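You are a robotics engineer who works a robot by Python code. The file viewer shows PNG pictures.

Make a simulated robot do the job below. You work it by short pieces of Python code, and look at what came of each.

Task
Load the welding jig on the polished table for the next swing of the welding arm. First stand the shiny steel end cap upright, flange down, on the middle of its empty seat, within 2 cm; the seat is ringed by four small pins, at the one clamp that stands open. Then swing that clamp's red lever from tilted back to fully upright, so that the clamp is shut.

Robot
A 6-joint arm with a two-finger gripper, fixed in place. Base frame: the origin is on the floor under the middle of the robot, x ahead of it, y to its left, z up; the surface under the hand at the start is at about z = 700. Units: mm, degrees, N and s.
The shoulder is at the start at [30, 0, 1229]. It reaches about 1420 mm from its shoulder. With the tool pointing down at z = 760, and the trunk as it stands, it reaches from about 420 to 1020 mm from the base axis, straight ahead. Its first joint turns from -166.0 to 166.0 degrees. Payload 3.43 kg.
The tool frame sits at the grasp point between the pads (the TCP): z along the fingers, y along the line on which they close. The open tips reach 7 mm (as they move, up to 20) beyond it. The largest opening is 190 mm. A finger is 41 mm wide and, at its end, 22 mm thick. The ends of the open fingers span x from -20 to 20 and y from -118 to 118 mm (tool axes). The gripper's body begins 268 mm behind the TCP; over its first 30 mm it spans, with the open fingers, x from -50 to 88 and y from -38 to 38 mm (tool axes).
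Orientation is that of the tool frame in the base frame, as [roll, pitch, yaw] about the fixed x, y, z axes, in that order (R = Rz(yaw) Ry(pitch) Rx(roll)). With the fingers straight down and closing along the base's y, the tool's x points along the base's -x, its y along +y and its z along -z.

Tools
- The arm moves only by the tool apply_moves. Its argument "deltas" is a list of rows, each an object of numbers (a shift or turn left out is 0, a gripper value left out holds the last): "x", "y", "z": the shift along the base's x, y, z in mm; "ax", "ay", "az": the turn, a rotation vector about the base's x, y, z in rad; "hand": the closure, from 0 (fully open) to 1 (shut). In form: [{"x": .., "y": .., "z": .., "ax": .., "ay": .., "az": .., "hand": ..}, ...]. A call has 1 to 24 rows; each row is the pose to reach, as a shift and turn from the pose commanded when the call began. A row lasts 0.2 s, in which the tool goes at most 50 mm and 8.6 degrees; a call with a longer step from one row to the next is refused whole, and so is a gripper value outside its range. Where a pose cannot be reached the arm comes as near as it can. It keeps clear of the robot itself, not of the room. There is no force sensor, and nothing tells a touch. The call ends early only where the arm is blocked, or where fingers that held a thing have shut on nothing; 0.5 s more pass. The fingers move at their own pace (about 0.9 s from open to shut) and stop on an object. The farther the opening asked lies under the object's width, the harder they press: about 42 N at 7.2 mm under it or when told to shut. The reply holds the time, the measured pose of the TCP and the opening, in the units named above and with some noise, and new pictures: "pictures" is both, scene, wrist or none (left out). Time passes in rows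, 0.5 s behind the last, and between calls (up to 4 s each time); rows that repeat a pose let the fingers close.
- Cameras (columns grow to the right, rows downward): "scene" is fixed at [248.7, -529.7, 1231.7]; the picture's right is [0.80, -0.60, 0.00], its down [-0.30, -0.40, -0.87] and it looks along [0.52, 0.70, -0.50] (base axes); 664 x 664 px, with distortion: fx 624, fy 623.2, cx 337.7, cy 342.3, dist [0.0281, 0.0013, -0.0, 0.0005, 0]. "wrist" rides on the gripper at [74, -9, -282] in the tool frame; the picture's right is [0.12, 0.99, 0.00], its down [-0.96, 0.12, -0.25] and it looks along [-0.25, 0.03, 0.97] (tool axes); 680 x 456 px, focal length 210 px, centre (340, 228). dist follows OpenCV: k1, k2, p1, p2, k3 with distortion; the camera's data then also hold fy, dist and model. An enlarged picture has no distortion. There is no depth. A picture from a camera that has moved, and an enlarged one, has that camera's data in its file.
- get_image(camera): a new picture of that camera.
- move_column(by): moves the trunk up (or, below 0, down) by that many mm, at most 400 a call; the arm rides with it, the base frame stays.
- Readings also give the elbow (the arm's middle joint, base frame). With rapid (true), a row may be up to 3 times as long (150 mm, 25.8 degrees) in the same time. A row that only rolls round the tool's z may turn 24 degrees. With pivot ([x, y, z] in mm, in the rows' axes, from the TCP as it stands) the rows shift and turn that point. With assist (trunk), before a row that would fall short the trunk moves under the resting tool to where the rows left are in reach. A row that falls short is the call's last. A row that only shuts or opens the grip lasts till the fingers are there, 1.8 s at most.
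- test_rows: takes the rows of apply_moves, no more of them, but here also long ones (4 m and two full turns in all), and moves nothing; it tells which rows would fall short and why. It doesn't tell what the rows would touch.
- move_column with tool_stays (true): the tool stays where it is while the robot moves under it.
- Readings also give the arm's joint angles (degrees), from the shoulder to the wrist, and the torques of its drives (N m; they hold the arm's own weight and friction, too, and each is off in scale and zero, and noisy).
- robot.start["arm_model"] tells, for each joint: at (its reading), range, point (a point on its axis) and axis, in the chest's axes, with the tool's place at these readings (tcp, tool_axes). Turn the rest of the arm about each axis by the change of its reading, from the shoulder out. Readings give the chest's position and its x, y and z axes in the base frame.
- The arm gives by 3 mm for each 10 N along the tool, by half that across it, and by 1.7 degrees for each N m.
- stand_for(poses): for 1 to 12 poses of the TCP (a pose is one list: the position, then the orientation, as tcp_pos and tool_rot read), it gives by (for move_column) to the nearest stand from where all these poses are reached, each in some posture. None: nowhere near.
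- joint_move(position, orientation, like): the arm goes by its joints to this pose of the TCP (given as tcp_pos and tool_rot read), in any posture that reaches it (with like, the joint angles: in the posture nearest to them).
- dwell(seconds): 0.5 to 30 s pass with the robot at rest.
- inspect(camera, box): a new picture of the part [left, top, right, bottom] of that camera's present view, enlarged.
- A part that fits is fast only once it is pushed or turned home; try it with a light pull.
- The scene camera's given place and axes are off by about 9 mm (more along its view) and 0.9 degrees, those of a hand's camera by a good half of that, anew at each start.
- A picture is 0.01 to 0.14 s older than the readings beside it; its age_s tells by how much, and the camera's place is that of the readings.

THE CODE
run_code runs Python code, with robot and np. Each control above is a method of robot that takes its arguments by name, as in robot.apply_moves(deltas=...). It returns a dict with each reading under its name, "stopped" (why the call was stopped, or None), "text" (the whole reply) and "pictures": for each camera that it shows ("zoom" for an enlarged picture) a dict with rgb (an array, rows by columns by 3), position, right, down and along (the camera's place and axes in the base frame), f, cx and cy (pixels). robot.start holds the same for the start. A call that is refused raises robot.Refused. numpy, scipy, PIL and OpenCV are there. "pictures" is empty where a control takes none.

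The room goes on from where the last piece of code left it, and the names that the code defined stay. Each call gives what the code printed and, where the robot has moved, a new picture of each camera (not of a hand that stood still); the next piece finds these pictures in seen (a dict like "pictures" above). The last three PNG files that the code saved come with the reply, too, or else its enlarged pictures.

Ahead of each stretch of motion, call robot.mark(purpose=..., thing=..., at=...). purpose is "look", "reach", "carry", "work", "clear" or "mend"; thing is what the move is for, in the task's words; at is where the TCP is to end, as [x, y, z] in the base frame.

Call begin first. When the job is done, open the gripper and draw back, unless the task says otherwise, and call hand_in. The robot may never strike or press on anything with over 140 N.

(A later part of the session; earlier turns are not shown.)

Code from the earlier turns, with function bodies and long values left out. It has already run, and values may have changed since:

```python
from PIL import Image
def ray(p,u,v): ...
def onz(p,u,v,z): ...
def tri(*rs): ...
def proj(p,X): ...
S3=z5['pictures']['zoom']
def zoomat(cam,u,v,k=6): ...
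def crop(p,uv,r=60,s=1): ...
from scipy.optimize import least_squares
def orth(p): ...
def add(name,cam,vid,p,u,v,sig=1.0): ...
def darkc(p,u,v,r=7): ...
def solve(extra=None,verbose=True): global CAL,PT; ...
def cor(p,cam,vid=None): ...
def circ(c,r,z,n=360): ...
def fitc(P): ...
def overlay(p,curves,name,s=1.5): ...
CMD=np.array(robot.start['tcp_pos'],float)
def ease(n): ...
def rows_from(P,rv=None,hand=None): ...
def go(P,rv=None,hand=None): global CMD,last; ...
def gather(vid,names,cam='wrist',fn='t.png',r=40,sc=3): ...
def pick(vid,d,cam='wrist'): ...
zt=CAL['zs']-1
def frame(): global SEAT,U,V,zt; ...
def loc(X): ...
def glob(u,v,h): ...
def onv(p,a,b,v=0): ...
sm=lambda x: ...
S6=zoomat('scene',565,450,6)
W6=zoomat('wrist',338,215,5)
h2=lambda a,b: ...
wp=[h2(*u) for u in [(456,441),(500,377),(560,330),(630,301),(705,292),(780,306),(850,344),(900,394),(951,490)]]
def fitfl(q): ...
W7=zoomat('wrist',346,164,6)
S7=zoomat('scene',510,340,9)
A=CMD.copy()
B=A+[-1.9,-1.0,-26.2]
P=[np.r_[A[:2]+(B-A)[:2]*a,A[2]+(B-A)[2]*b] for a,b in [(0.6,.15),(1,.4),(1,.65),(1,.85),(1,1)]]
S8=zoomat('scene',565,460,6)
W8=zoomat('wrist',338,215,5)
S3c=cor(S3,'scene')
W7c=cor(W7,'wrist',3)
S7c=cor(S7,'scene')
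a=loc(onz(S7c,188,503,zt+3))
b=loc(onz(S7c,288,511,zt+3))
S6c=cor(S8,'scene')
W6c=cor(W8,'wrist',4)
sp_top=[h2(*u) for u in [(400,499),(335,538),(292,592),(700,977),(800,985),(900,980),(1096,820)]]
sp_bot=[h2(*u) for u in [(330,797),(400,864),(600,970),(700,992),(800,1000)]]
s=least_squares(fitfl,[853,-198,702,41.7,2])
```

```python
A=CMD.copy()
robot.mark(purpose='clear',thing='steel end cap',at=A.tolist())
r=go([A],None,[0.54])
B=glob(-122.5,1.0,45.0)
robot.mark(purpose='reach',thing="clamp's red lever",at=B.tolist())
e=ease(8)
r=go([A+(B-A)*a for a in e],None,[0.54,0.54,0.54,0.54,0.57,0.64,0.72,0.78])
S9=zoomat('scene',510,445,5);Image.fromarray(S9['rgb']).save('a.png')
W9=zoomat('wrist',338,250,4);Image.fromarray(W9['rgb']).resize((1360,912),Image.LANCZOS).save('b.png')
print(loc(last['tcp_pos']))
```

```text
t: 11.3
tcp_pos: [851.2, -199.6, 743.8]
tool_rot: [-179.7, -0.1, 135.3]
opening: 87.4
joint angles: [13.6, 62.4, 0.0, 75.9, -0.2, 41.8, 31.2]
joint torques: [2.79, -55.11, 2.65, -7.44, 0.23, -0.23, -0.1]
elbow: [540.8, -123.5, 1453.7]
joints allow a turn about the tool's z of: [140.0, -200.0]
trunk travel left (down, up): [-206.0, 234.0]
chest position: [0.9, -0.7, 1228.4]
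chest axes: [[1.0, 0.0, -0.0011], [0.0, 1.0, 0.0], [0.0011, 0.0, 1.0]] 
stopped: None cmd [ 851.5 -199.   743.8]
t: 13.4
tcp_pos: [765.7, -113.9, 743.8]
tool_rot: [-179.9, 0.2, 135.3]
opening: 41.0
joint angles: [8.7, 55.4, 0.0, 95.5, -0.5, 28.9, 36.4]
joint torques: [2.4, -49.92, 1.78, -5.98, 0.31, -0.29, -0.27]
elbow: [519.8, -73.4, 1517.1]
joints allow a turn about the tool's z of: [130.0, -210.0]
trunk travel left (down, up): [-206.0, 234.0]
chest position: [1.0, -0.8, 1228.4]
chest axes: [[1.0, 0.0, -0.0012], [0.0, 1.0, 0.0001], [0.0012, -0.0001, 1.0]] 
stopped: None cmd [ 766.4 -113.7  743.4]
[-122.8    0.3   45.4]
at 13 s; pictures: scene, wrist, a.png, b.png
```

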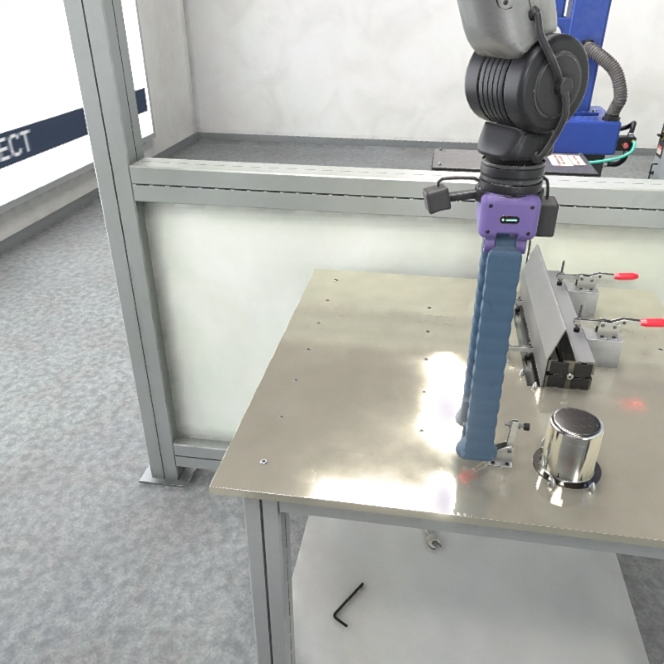

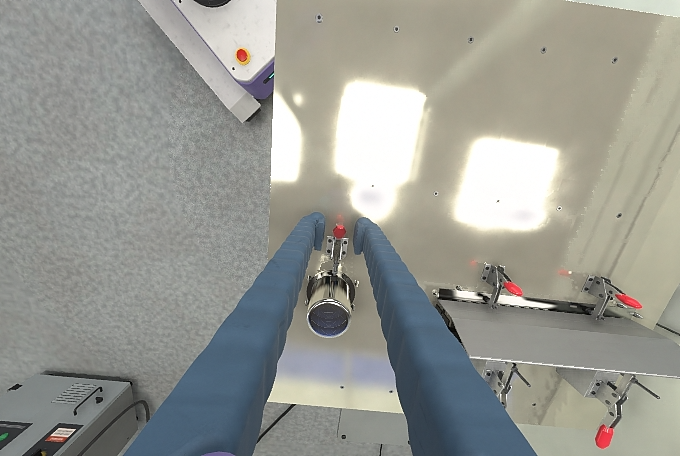

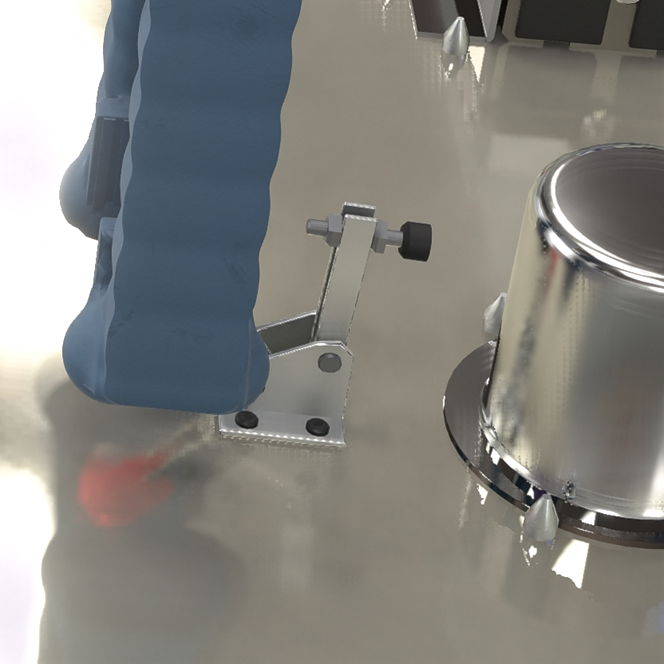

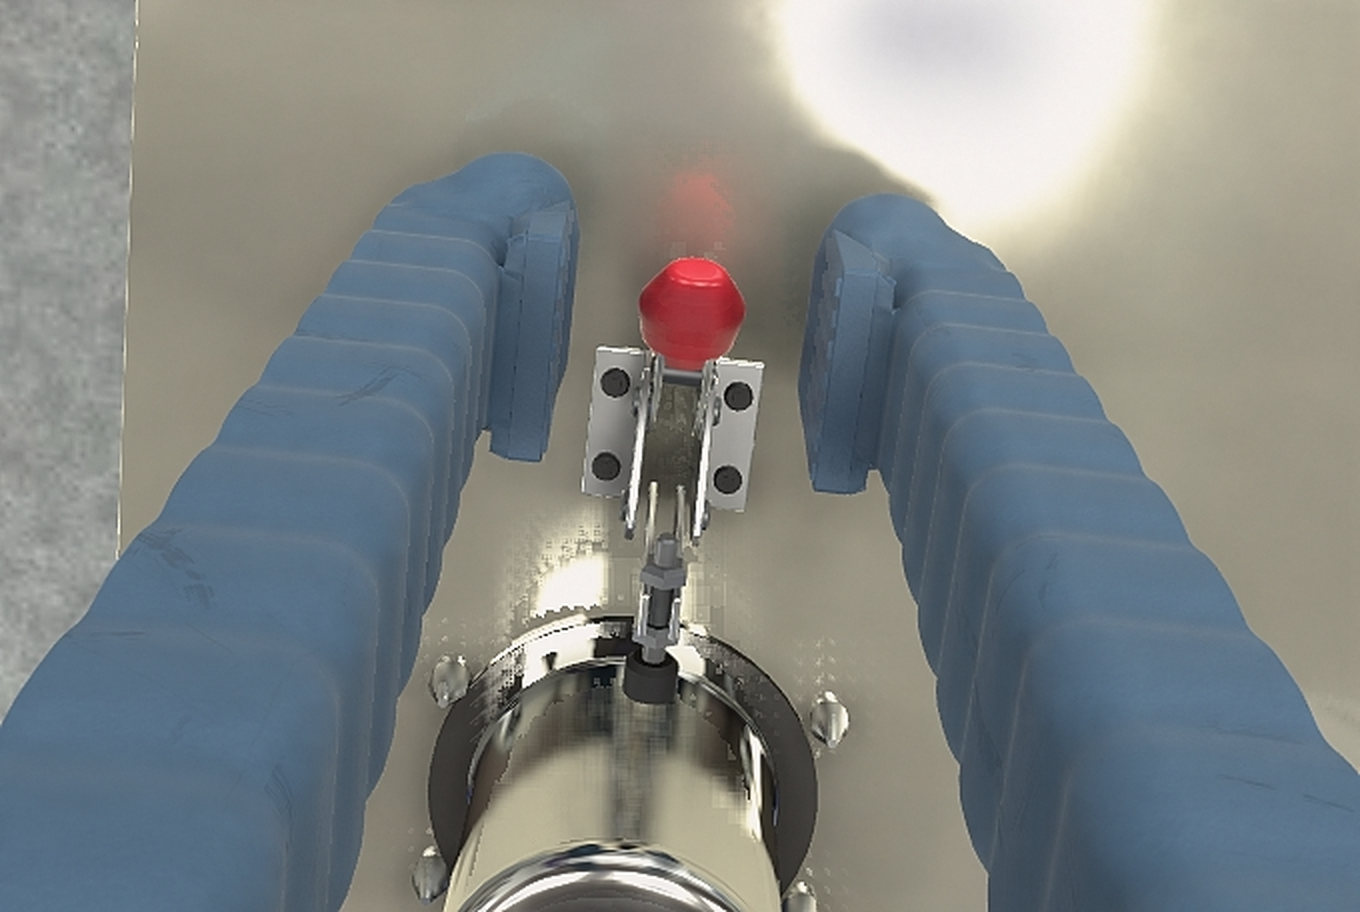

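```python
A=CMD.copy();R_=41.5
arc=lambda d:A+U*R_*(np.sin(np.radians(d))-np.sin(np.radians(-45)))+np.array([0,0,R_*(np.cos(np.radians(d))-np.cos(np.radians(-45)))])
robot.mark(purpose='reach',thing="clamp's red lever",at=A.tolist())
r=go([A],None,[0.935])
if 14<r['opening']<24:
    robot.mark(purpose='work',thing="clamp's red lever",at=arc(16).tolist())
    r=go([arc(-45+61*a) for a in ease(11)])
S10=zoomat('scene',515,445,6);Image.fromarray(S10['rgb']).save('a.png')
W10=zoomat('wrist',338,240,6);Image.fromarray(W10['rgb']).resize((1360,912),Image.LANCZOS).save('b.png')
print(loc(last['tcp_pos']),loc(CMD))
```

```text
t: 14.2
tcp_pos: [766.0, -115.2, 744.3]
tool_rot: [179.8, 0.2, 135.3]
opening: 19.2
joint angles: [8.9, 55.4, 0.0, 95.5, 0.1, 28.8, 35.8]
joint torques: [3.32, -49.57, 2.71, -4.18, -0.61, 0.22, 0.03]
elbow: [520.3, -78.9, 1512.8]
joints allow a turn about the tool's z of: [130.0, -210.0]
trunk travel left (down, up): [-206.0, 234.0]
chest position: [0.8, -0.6, 1228.4]
chest axes: [[1.0, 0.0, -0.001], [0.0, 1.0, -0.0001], [0.001, 0.0001, 1.0]] 
stopped: None cmd [ 766.4 -113.7  743.4]
t: 16.5
tcp_pos: [794.2, -142.1, 755.9]
tool_rot: [179.8, -0.2, 135.3]
opening: 19.2
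joint angles: [10.7, 56.5, 0.0, 89.8, 0.4, 33.7, 33.7]
joint torques: [6.03, -50.28, 2.65, -8.64, -1.2, -1.57, -0.11]
elbow: [522.9, -89.4, 1503.9]
joints allow a turn about the tool's z of: [130.0, -200.0]
trunk travel left (down, up): [-206.0, 234.0]
chest position: [0.7, -0.5, 1228.4]
chest axes: [[1.0, 0.0, -0.0009], [0.0, 1.0, -0.0002], [0.0009, 0.0002, 1.0]] 
stopped: None cmd [ 795.3 -142.5  753.9]
[-82.7   0.5  57.5] [-81.7   1.   55.5]
at 17 s; pictures: scene, wrist, a.png, b.png
```

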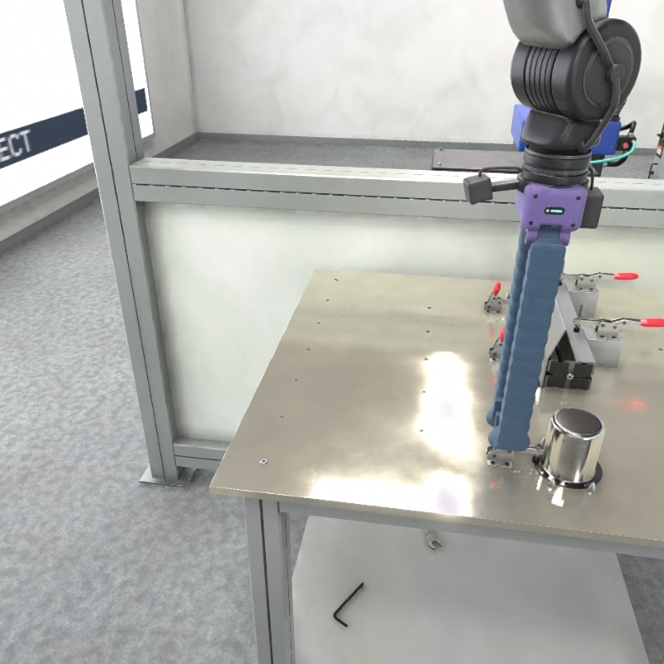

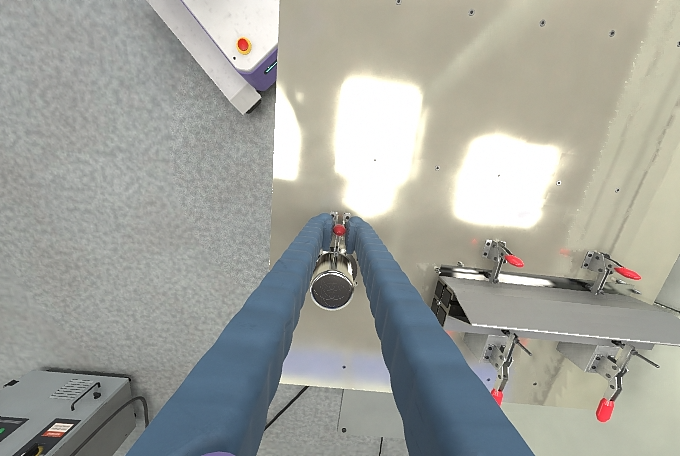

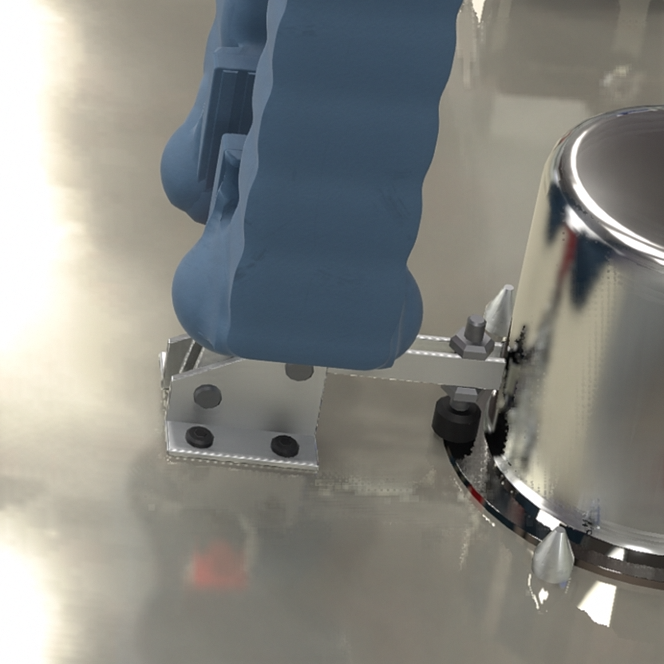

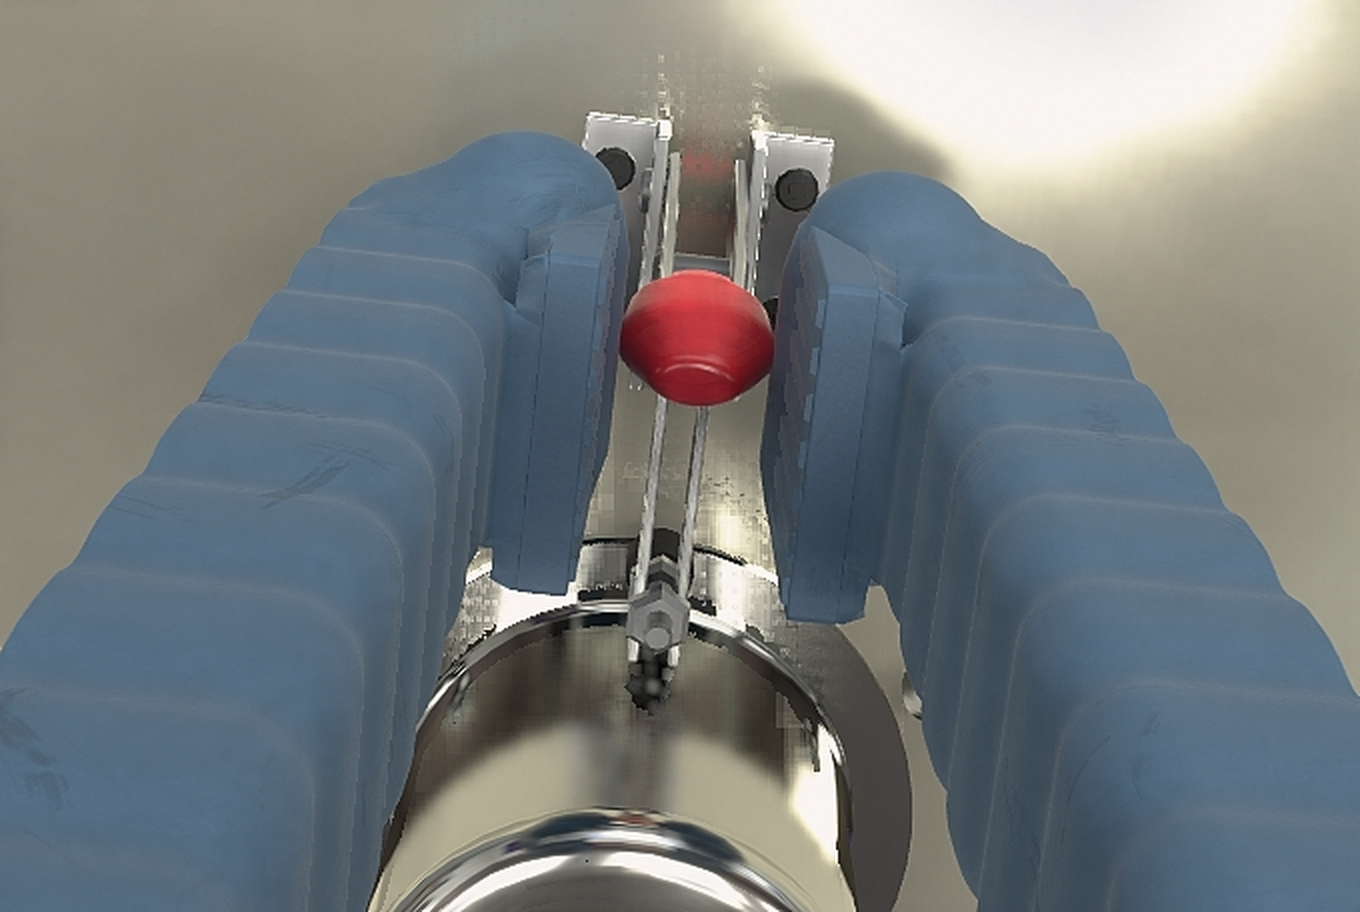

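```python
S10c=cor(S10,'scene');W10c=cor(W10,'wrist')
a=onv(S10c,330,374,-3.2);b=onv(S10c,499,390,-3.2);print('arm lower edge',a,b,np.degrees(np.arctan2(b[2]-a[2],b[0]-a[0])))
S7c=cor(S7,'scene');a=onv(S7c,338,427,263.9);b=onv(S7c,540,444,263.9);print('ref',a,b,np.degrees(np.arctan2(b[2]-a[2],b[0]-a[0])))
print('bolt top',onv(S10c,476,319,0),'rubber front bottom',onv(S10c,452,443,-5))
sb=loc(onz(W10c,*h2(796,190),zt+3.6));tp=loc(onz(W10c,*h2(698,385),zt+60));print(sb,tp,tp-sb, 'ring',loc(onz(W10c,*h2(698,341),zt+50))-sb)
S11=zoomat('scene',520,457,10);Image.fromarray(S11['rgb']).resize((1328,1328),Image.LANCZOS).save('a.png')
```

```text
arm lower edge [-67.1  -3.2  16.6] [-31.8  -3.2  17. ] 0.5180242881723293
ref [-50.  263.9  16.4] [-13.7 263.9  16.2] -0.21149749922373084
bolt top [-38.7  -0.   32.8] rubber front bottom [-39.5  -5.    2.7]
[-93.6  11.9   3.6] [-80.5  -0.1  60. ] [ 13.1 -12.   56.4] ring [ 10.5 -12.2  46.4]
at 17 s; pictures: a.png
```

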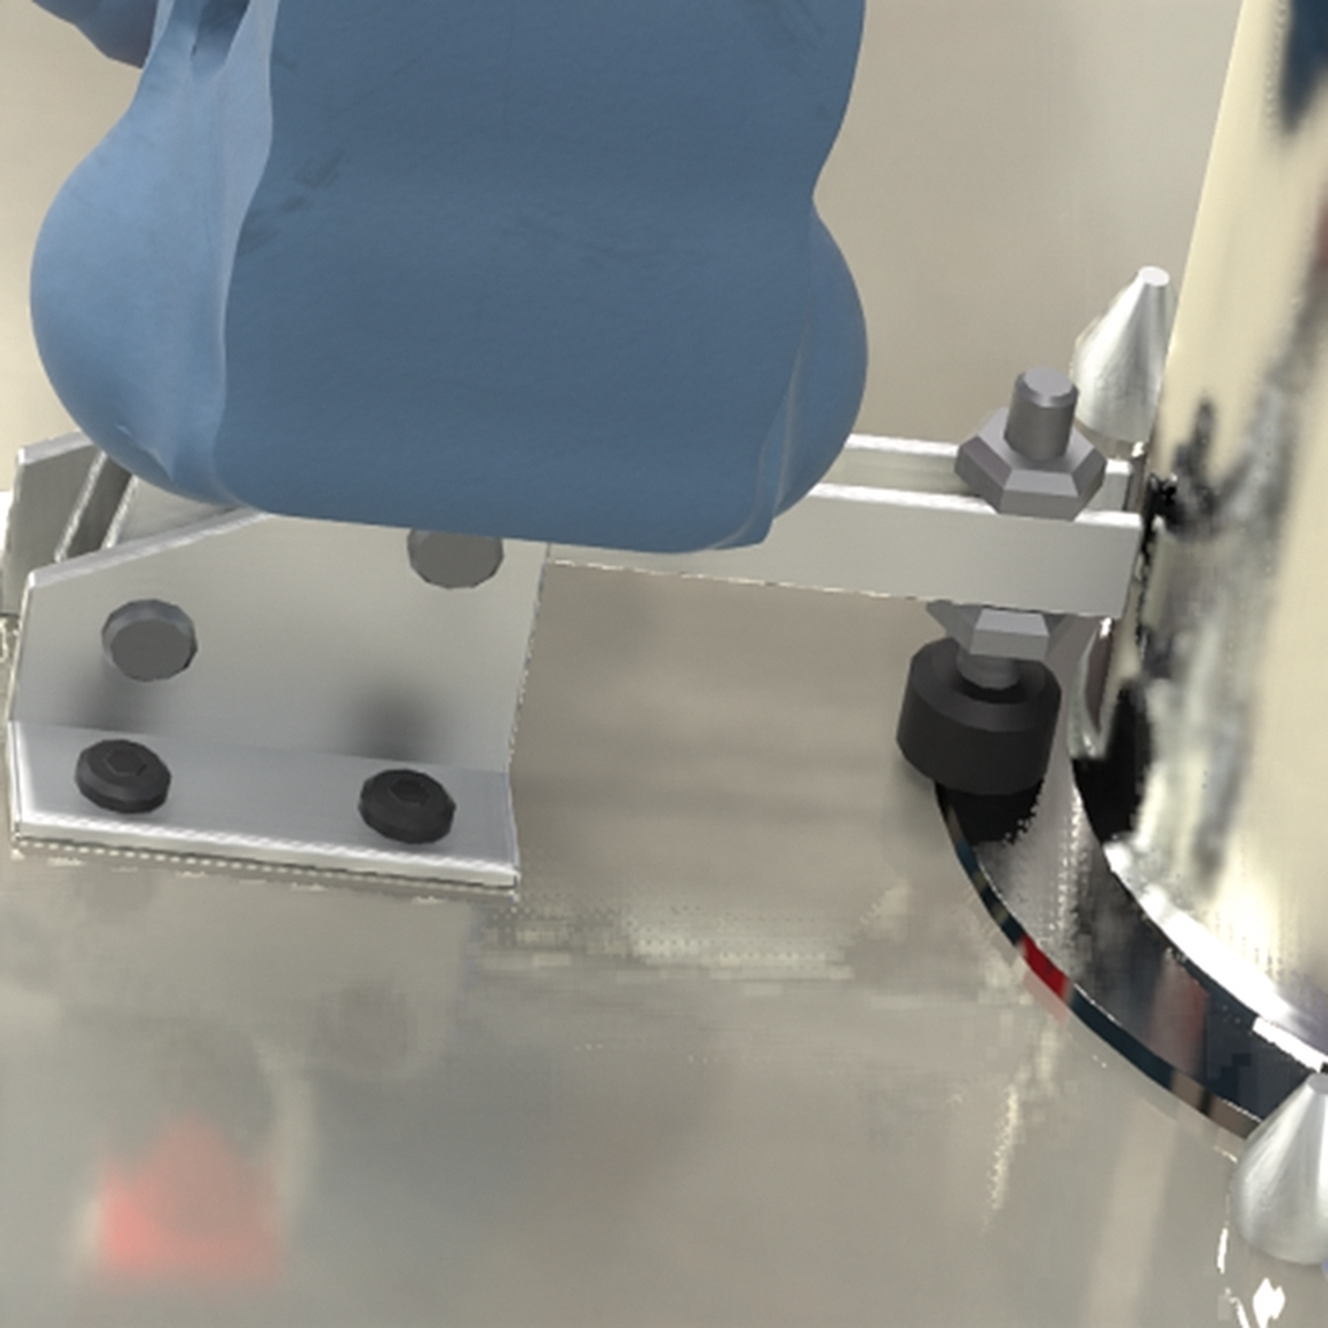

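```python
S11c=cor(S11,'scene')
a=onv(S11c,*h2(548,562),-3.2);b=onv(S11c,*h2(1120,617),-3.2);ang=np.degrees(np.arctan2(b[2]-a[2],b[0]-a[0]));print('arm',ang)
if ang<1:
    A=CMD.copy();B=A+[0,0,140]-U*35
    robot.mark(purpose='clear',thing="clamp's red lever",at=B.tolist())
    e=ease(7)
    P=[A]+[np.r_[A[:2]+(B-A)[:2]*a*a,A[2]+140*a] for a in e]
    r=go(P,None,[0.76]+list(np.linspace(0.68,0.0,7)))
    S12=zoomat('scene',540,450,4.5);Image.fromarray(S12['rgb']).resize((1328,1328),Image.LANCZOS).save('a.png')
    W12=zoomat('wrist',335,250,5);Image.fromarray(W12['rgb']).resize((1360,912),Image.LANCZOS).save('b.png')
```

```text
arm 0.4070658021365363
t: 19.0
tcp_pos: [771.0, -118.5, 893.8]
tool_rot: [179.8, 0.1, 135.2]
opening: 190.1
joint angles: [9.1, 44.4, 0.0, 94.4, 0.2, 41.0, 35.5]
joint torques: [2.99, -47.37, 2.64, -8.1, 0.43, -0.49, -0.22]
elbow: [458.2, -68.4, 1605.7]
joints allow a turn about the tool's z of: [130.0, -200.0]
trunk travel left (down, up): [-206.0, 234.0]
chest position: [1.0, -0.9, 1228.4]
chest axes: [[1.0, 0.0, -0.0011], [0.0, 1.0, 0.0002], [0.0011, -0.0002, 1.0]] 
stopped: None cmd [ 770.5 -117.7  893.9]
at 19 s; pictures: scene, wrist, a.png, b.png
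```

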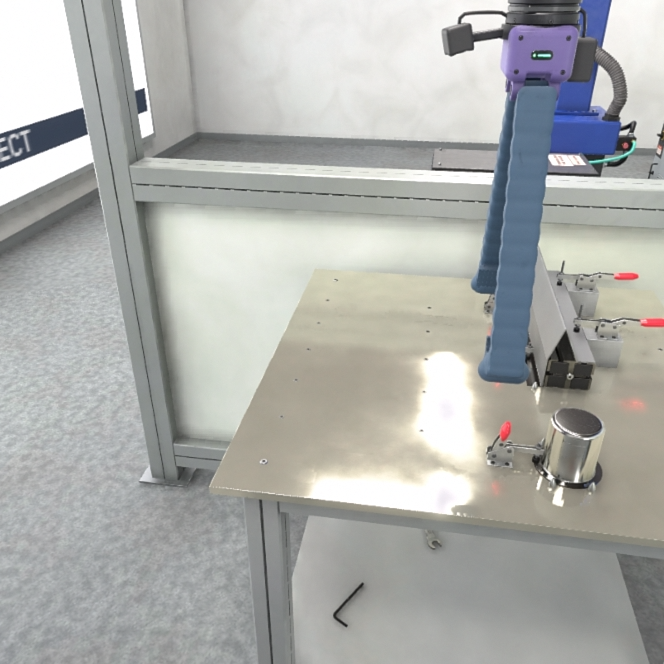

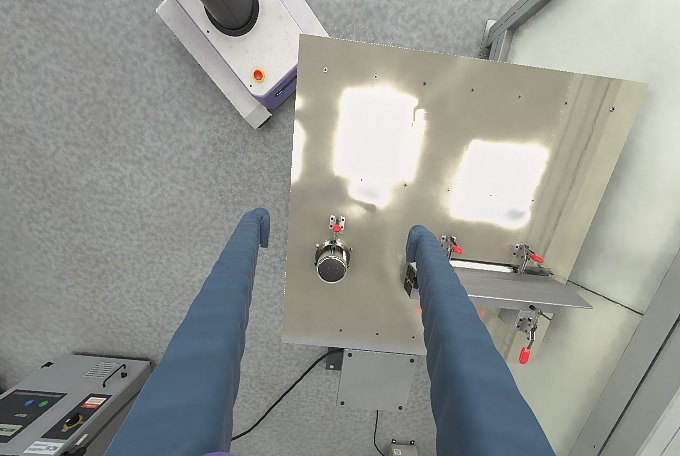

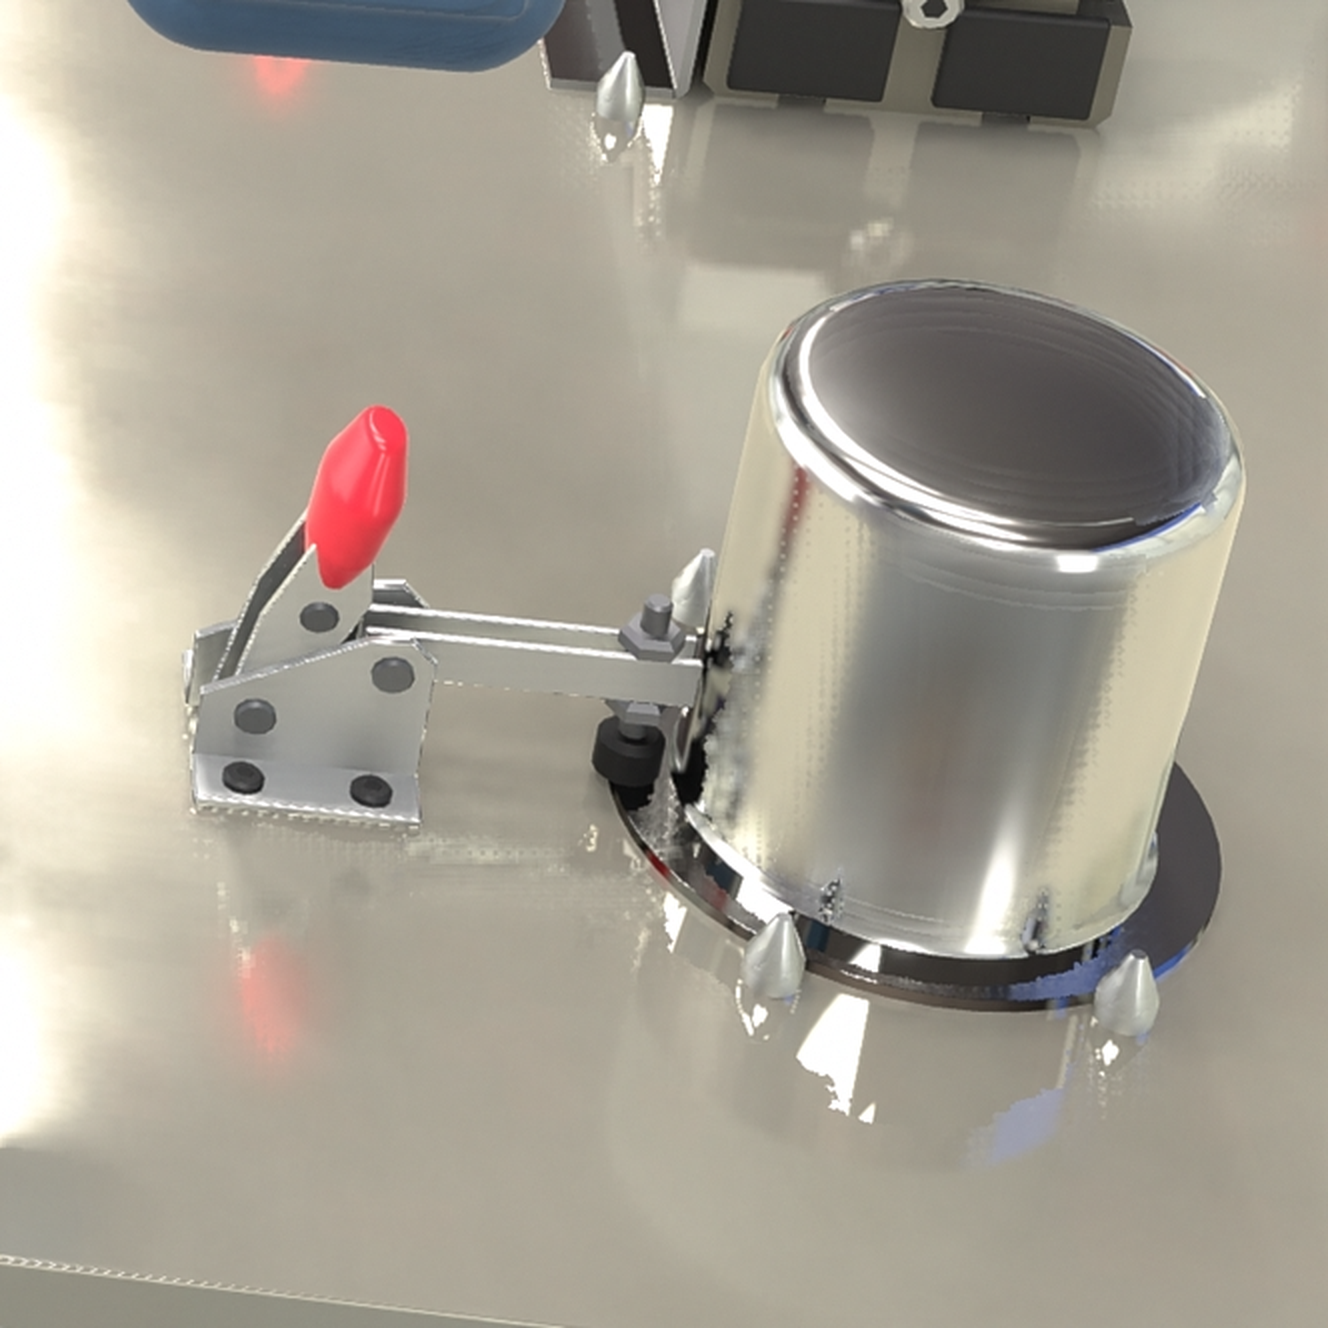

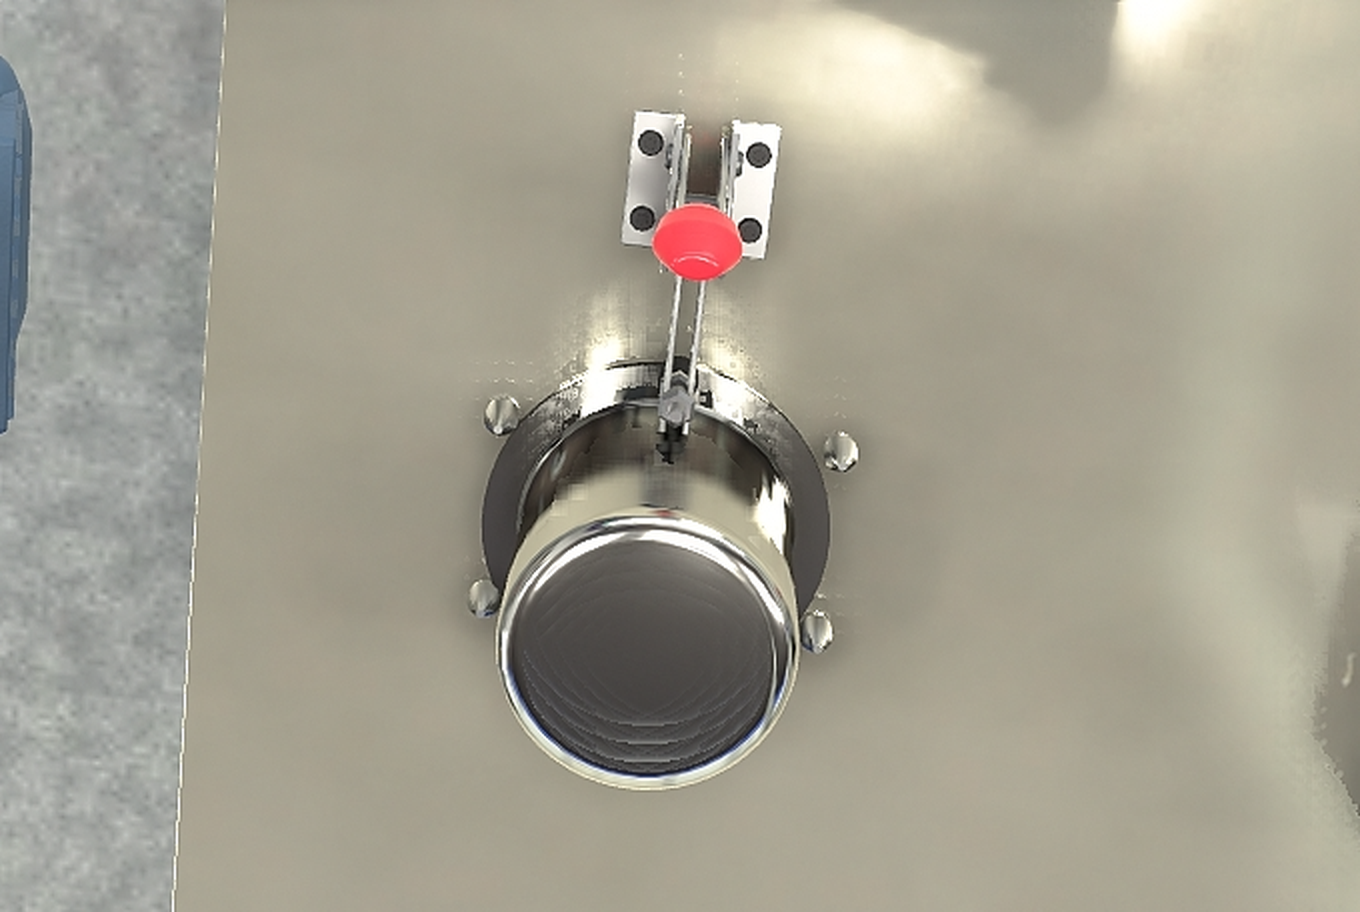

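```python
S12c=cor(S12,'scene')
p=onv(S12c,*h2(254,717),-8.4);rv_=onv(S12c,*h2(318,618),-5.7);t=onv(S12c,*h2(384,417),0)
print(p,rv_,t,'rivet angle',np.degrees(np.arctan2(rv_[0]-p[0],rv_[2]-p[2])),'(ref 21.6) tip',np.degrees(np.arctan2(t[0]-p[0],t[2]-p[2])),'(ref 14.4)')
```

```text
[-92.8  -8.4  11.2] [-85.8  -5.7  28.1] [-80.5  -0.   60.1] rivet angle 22.539056551499588 (ref 21.6) tip 14.079371088671598 (ref 14.4)
at 19 s; pictures: none, as the robot has not moved
```

Request:
hand_in()

```text
Handed in.
```

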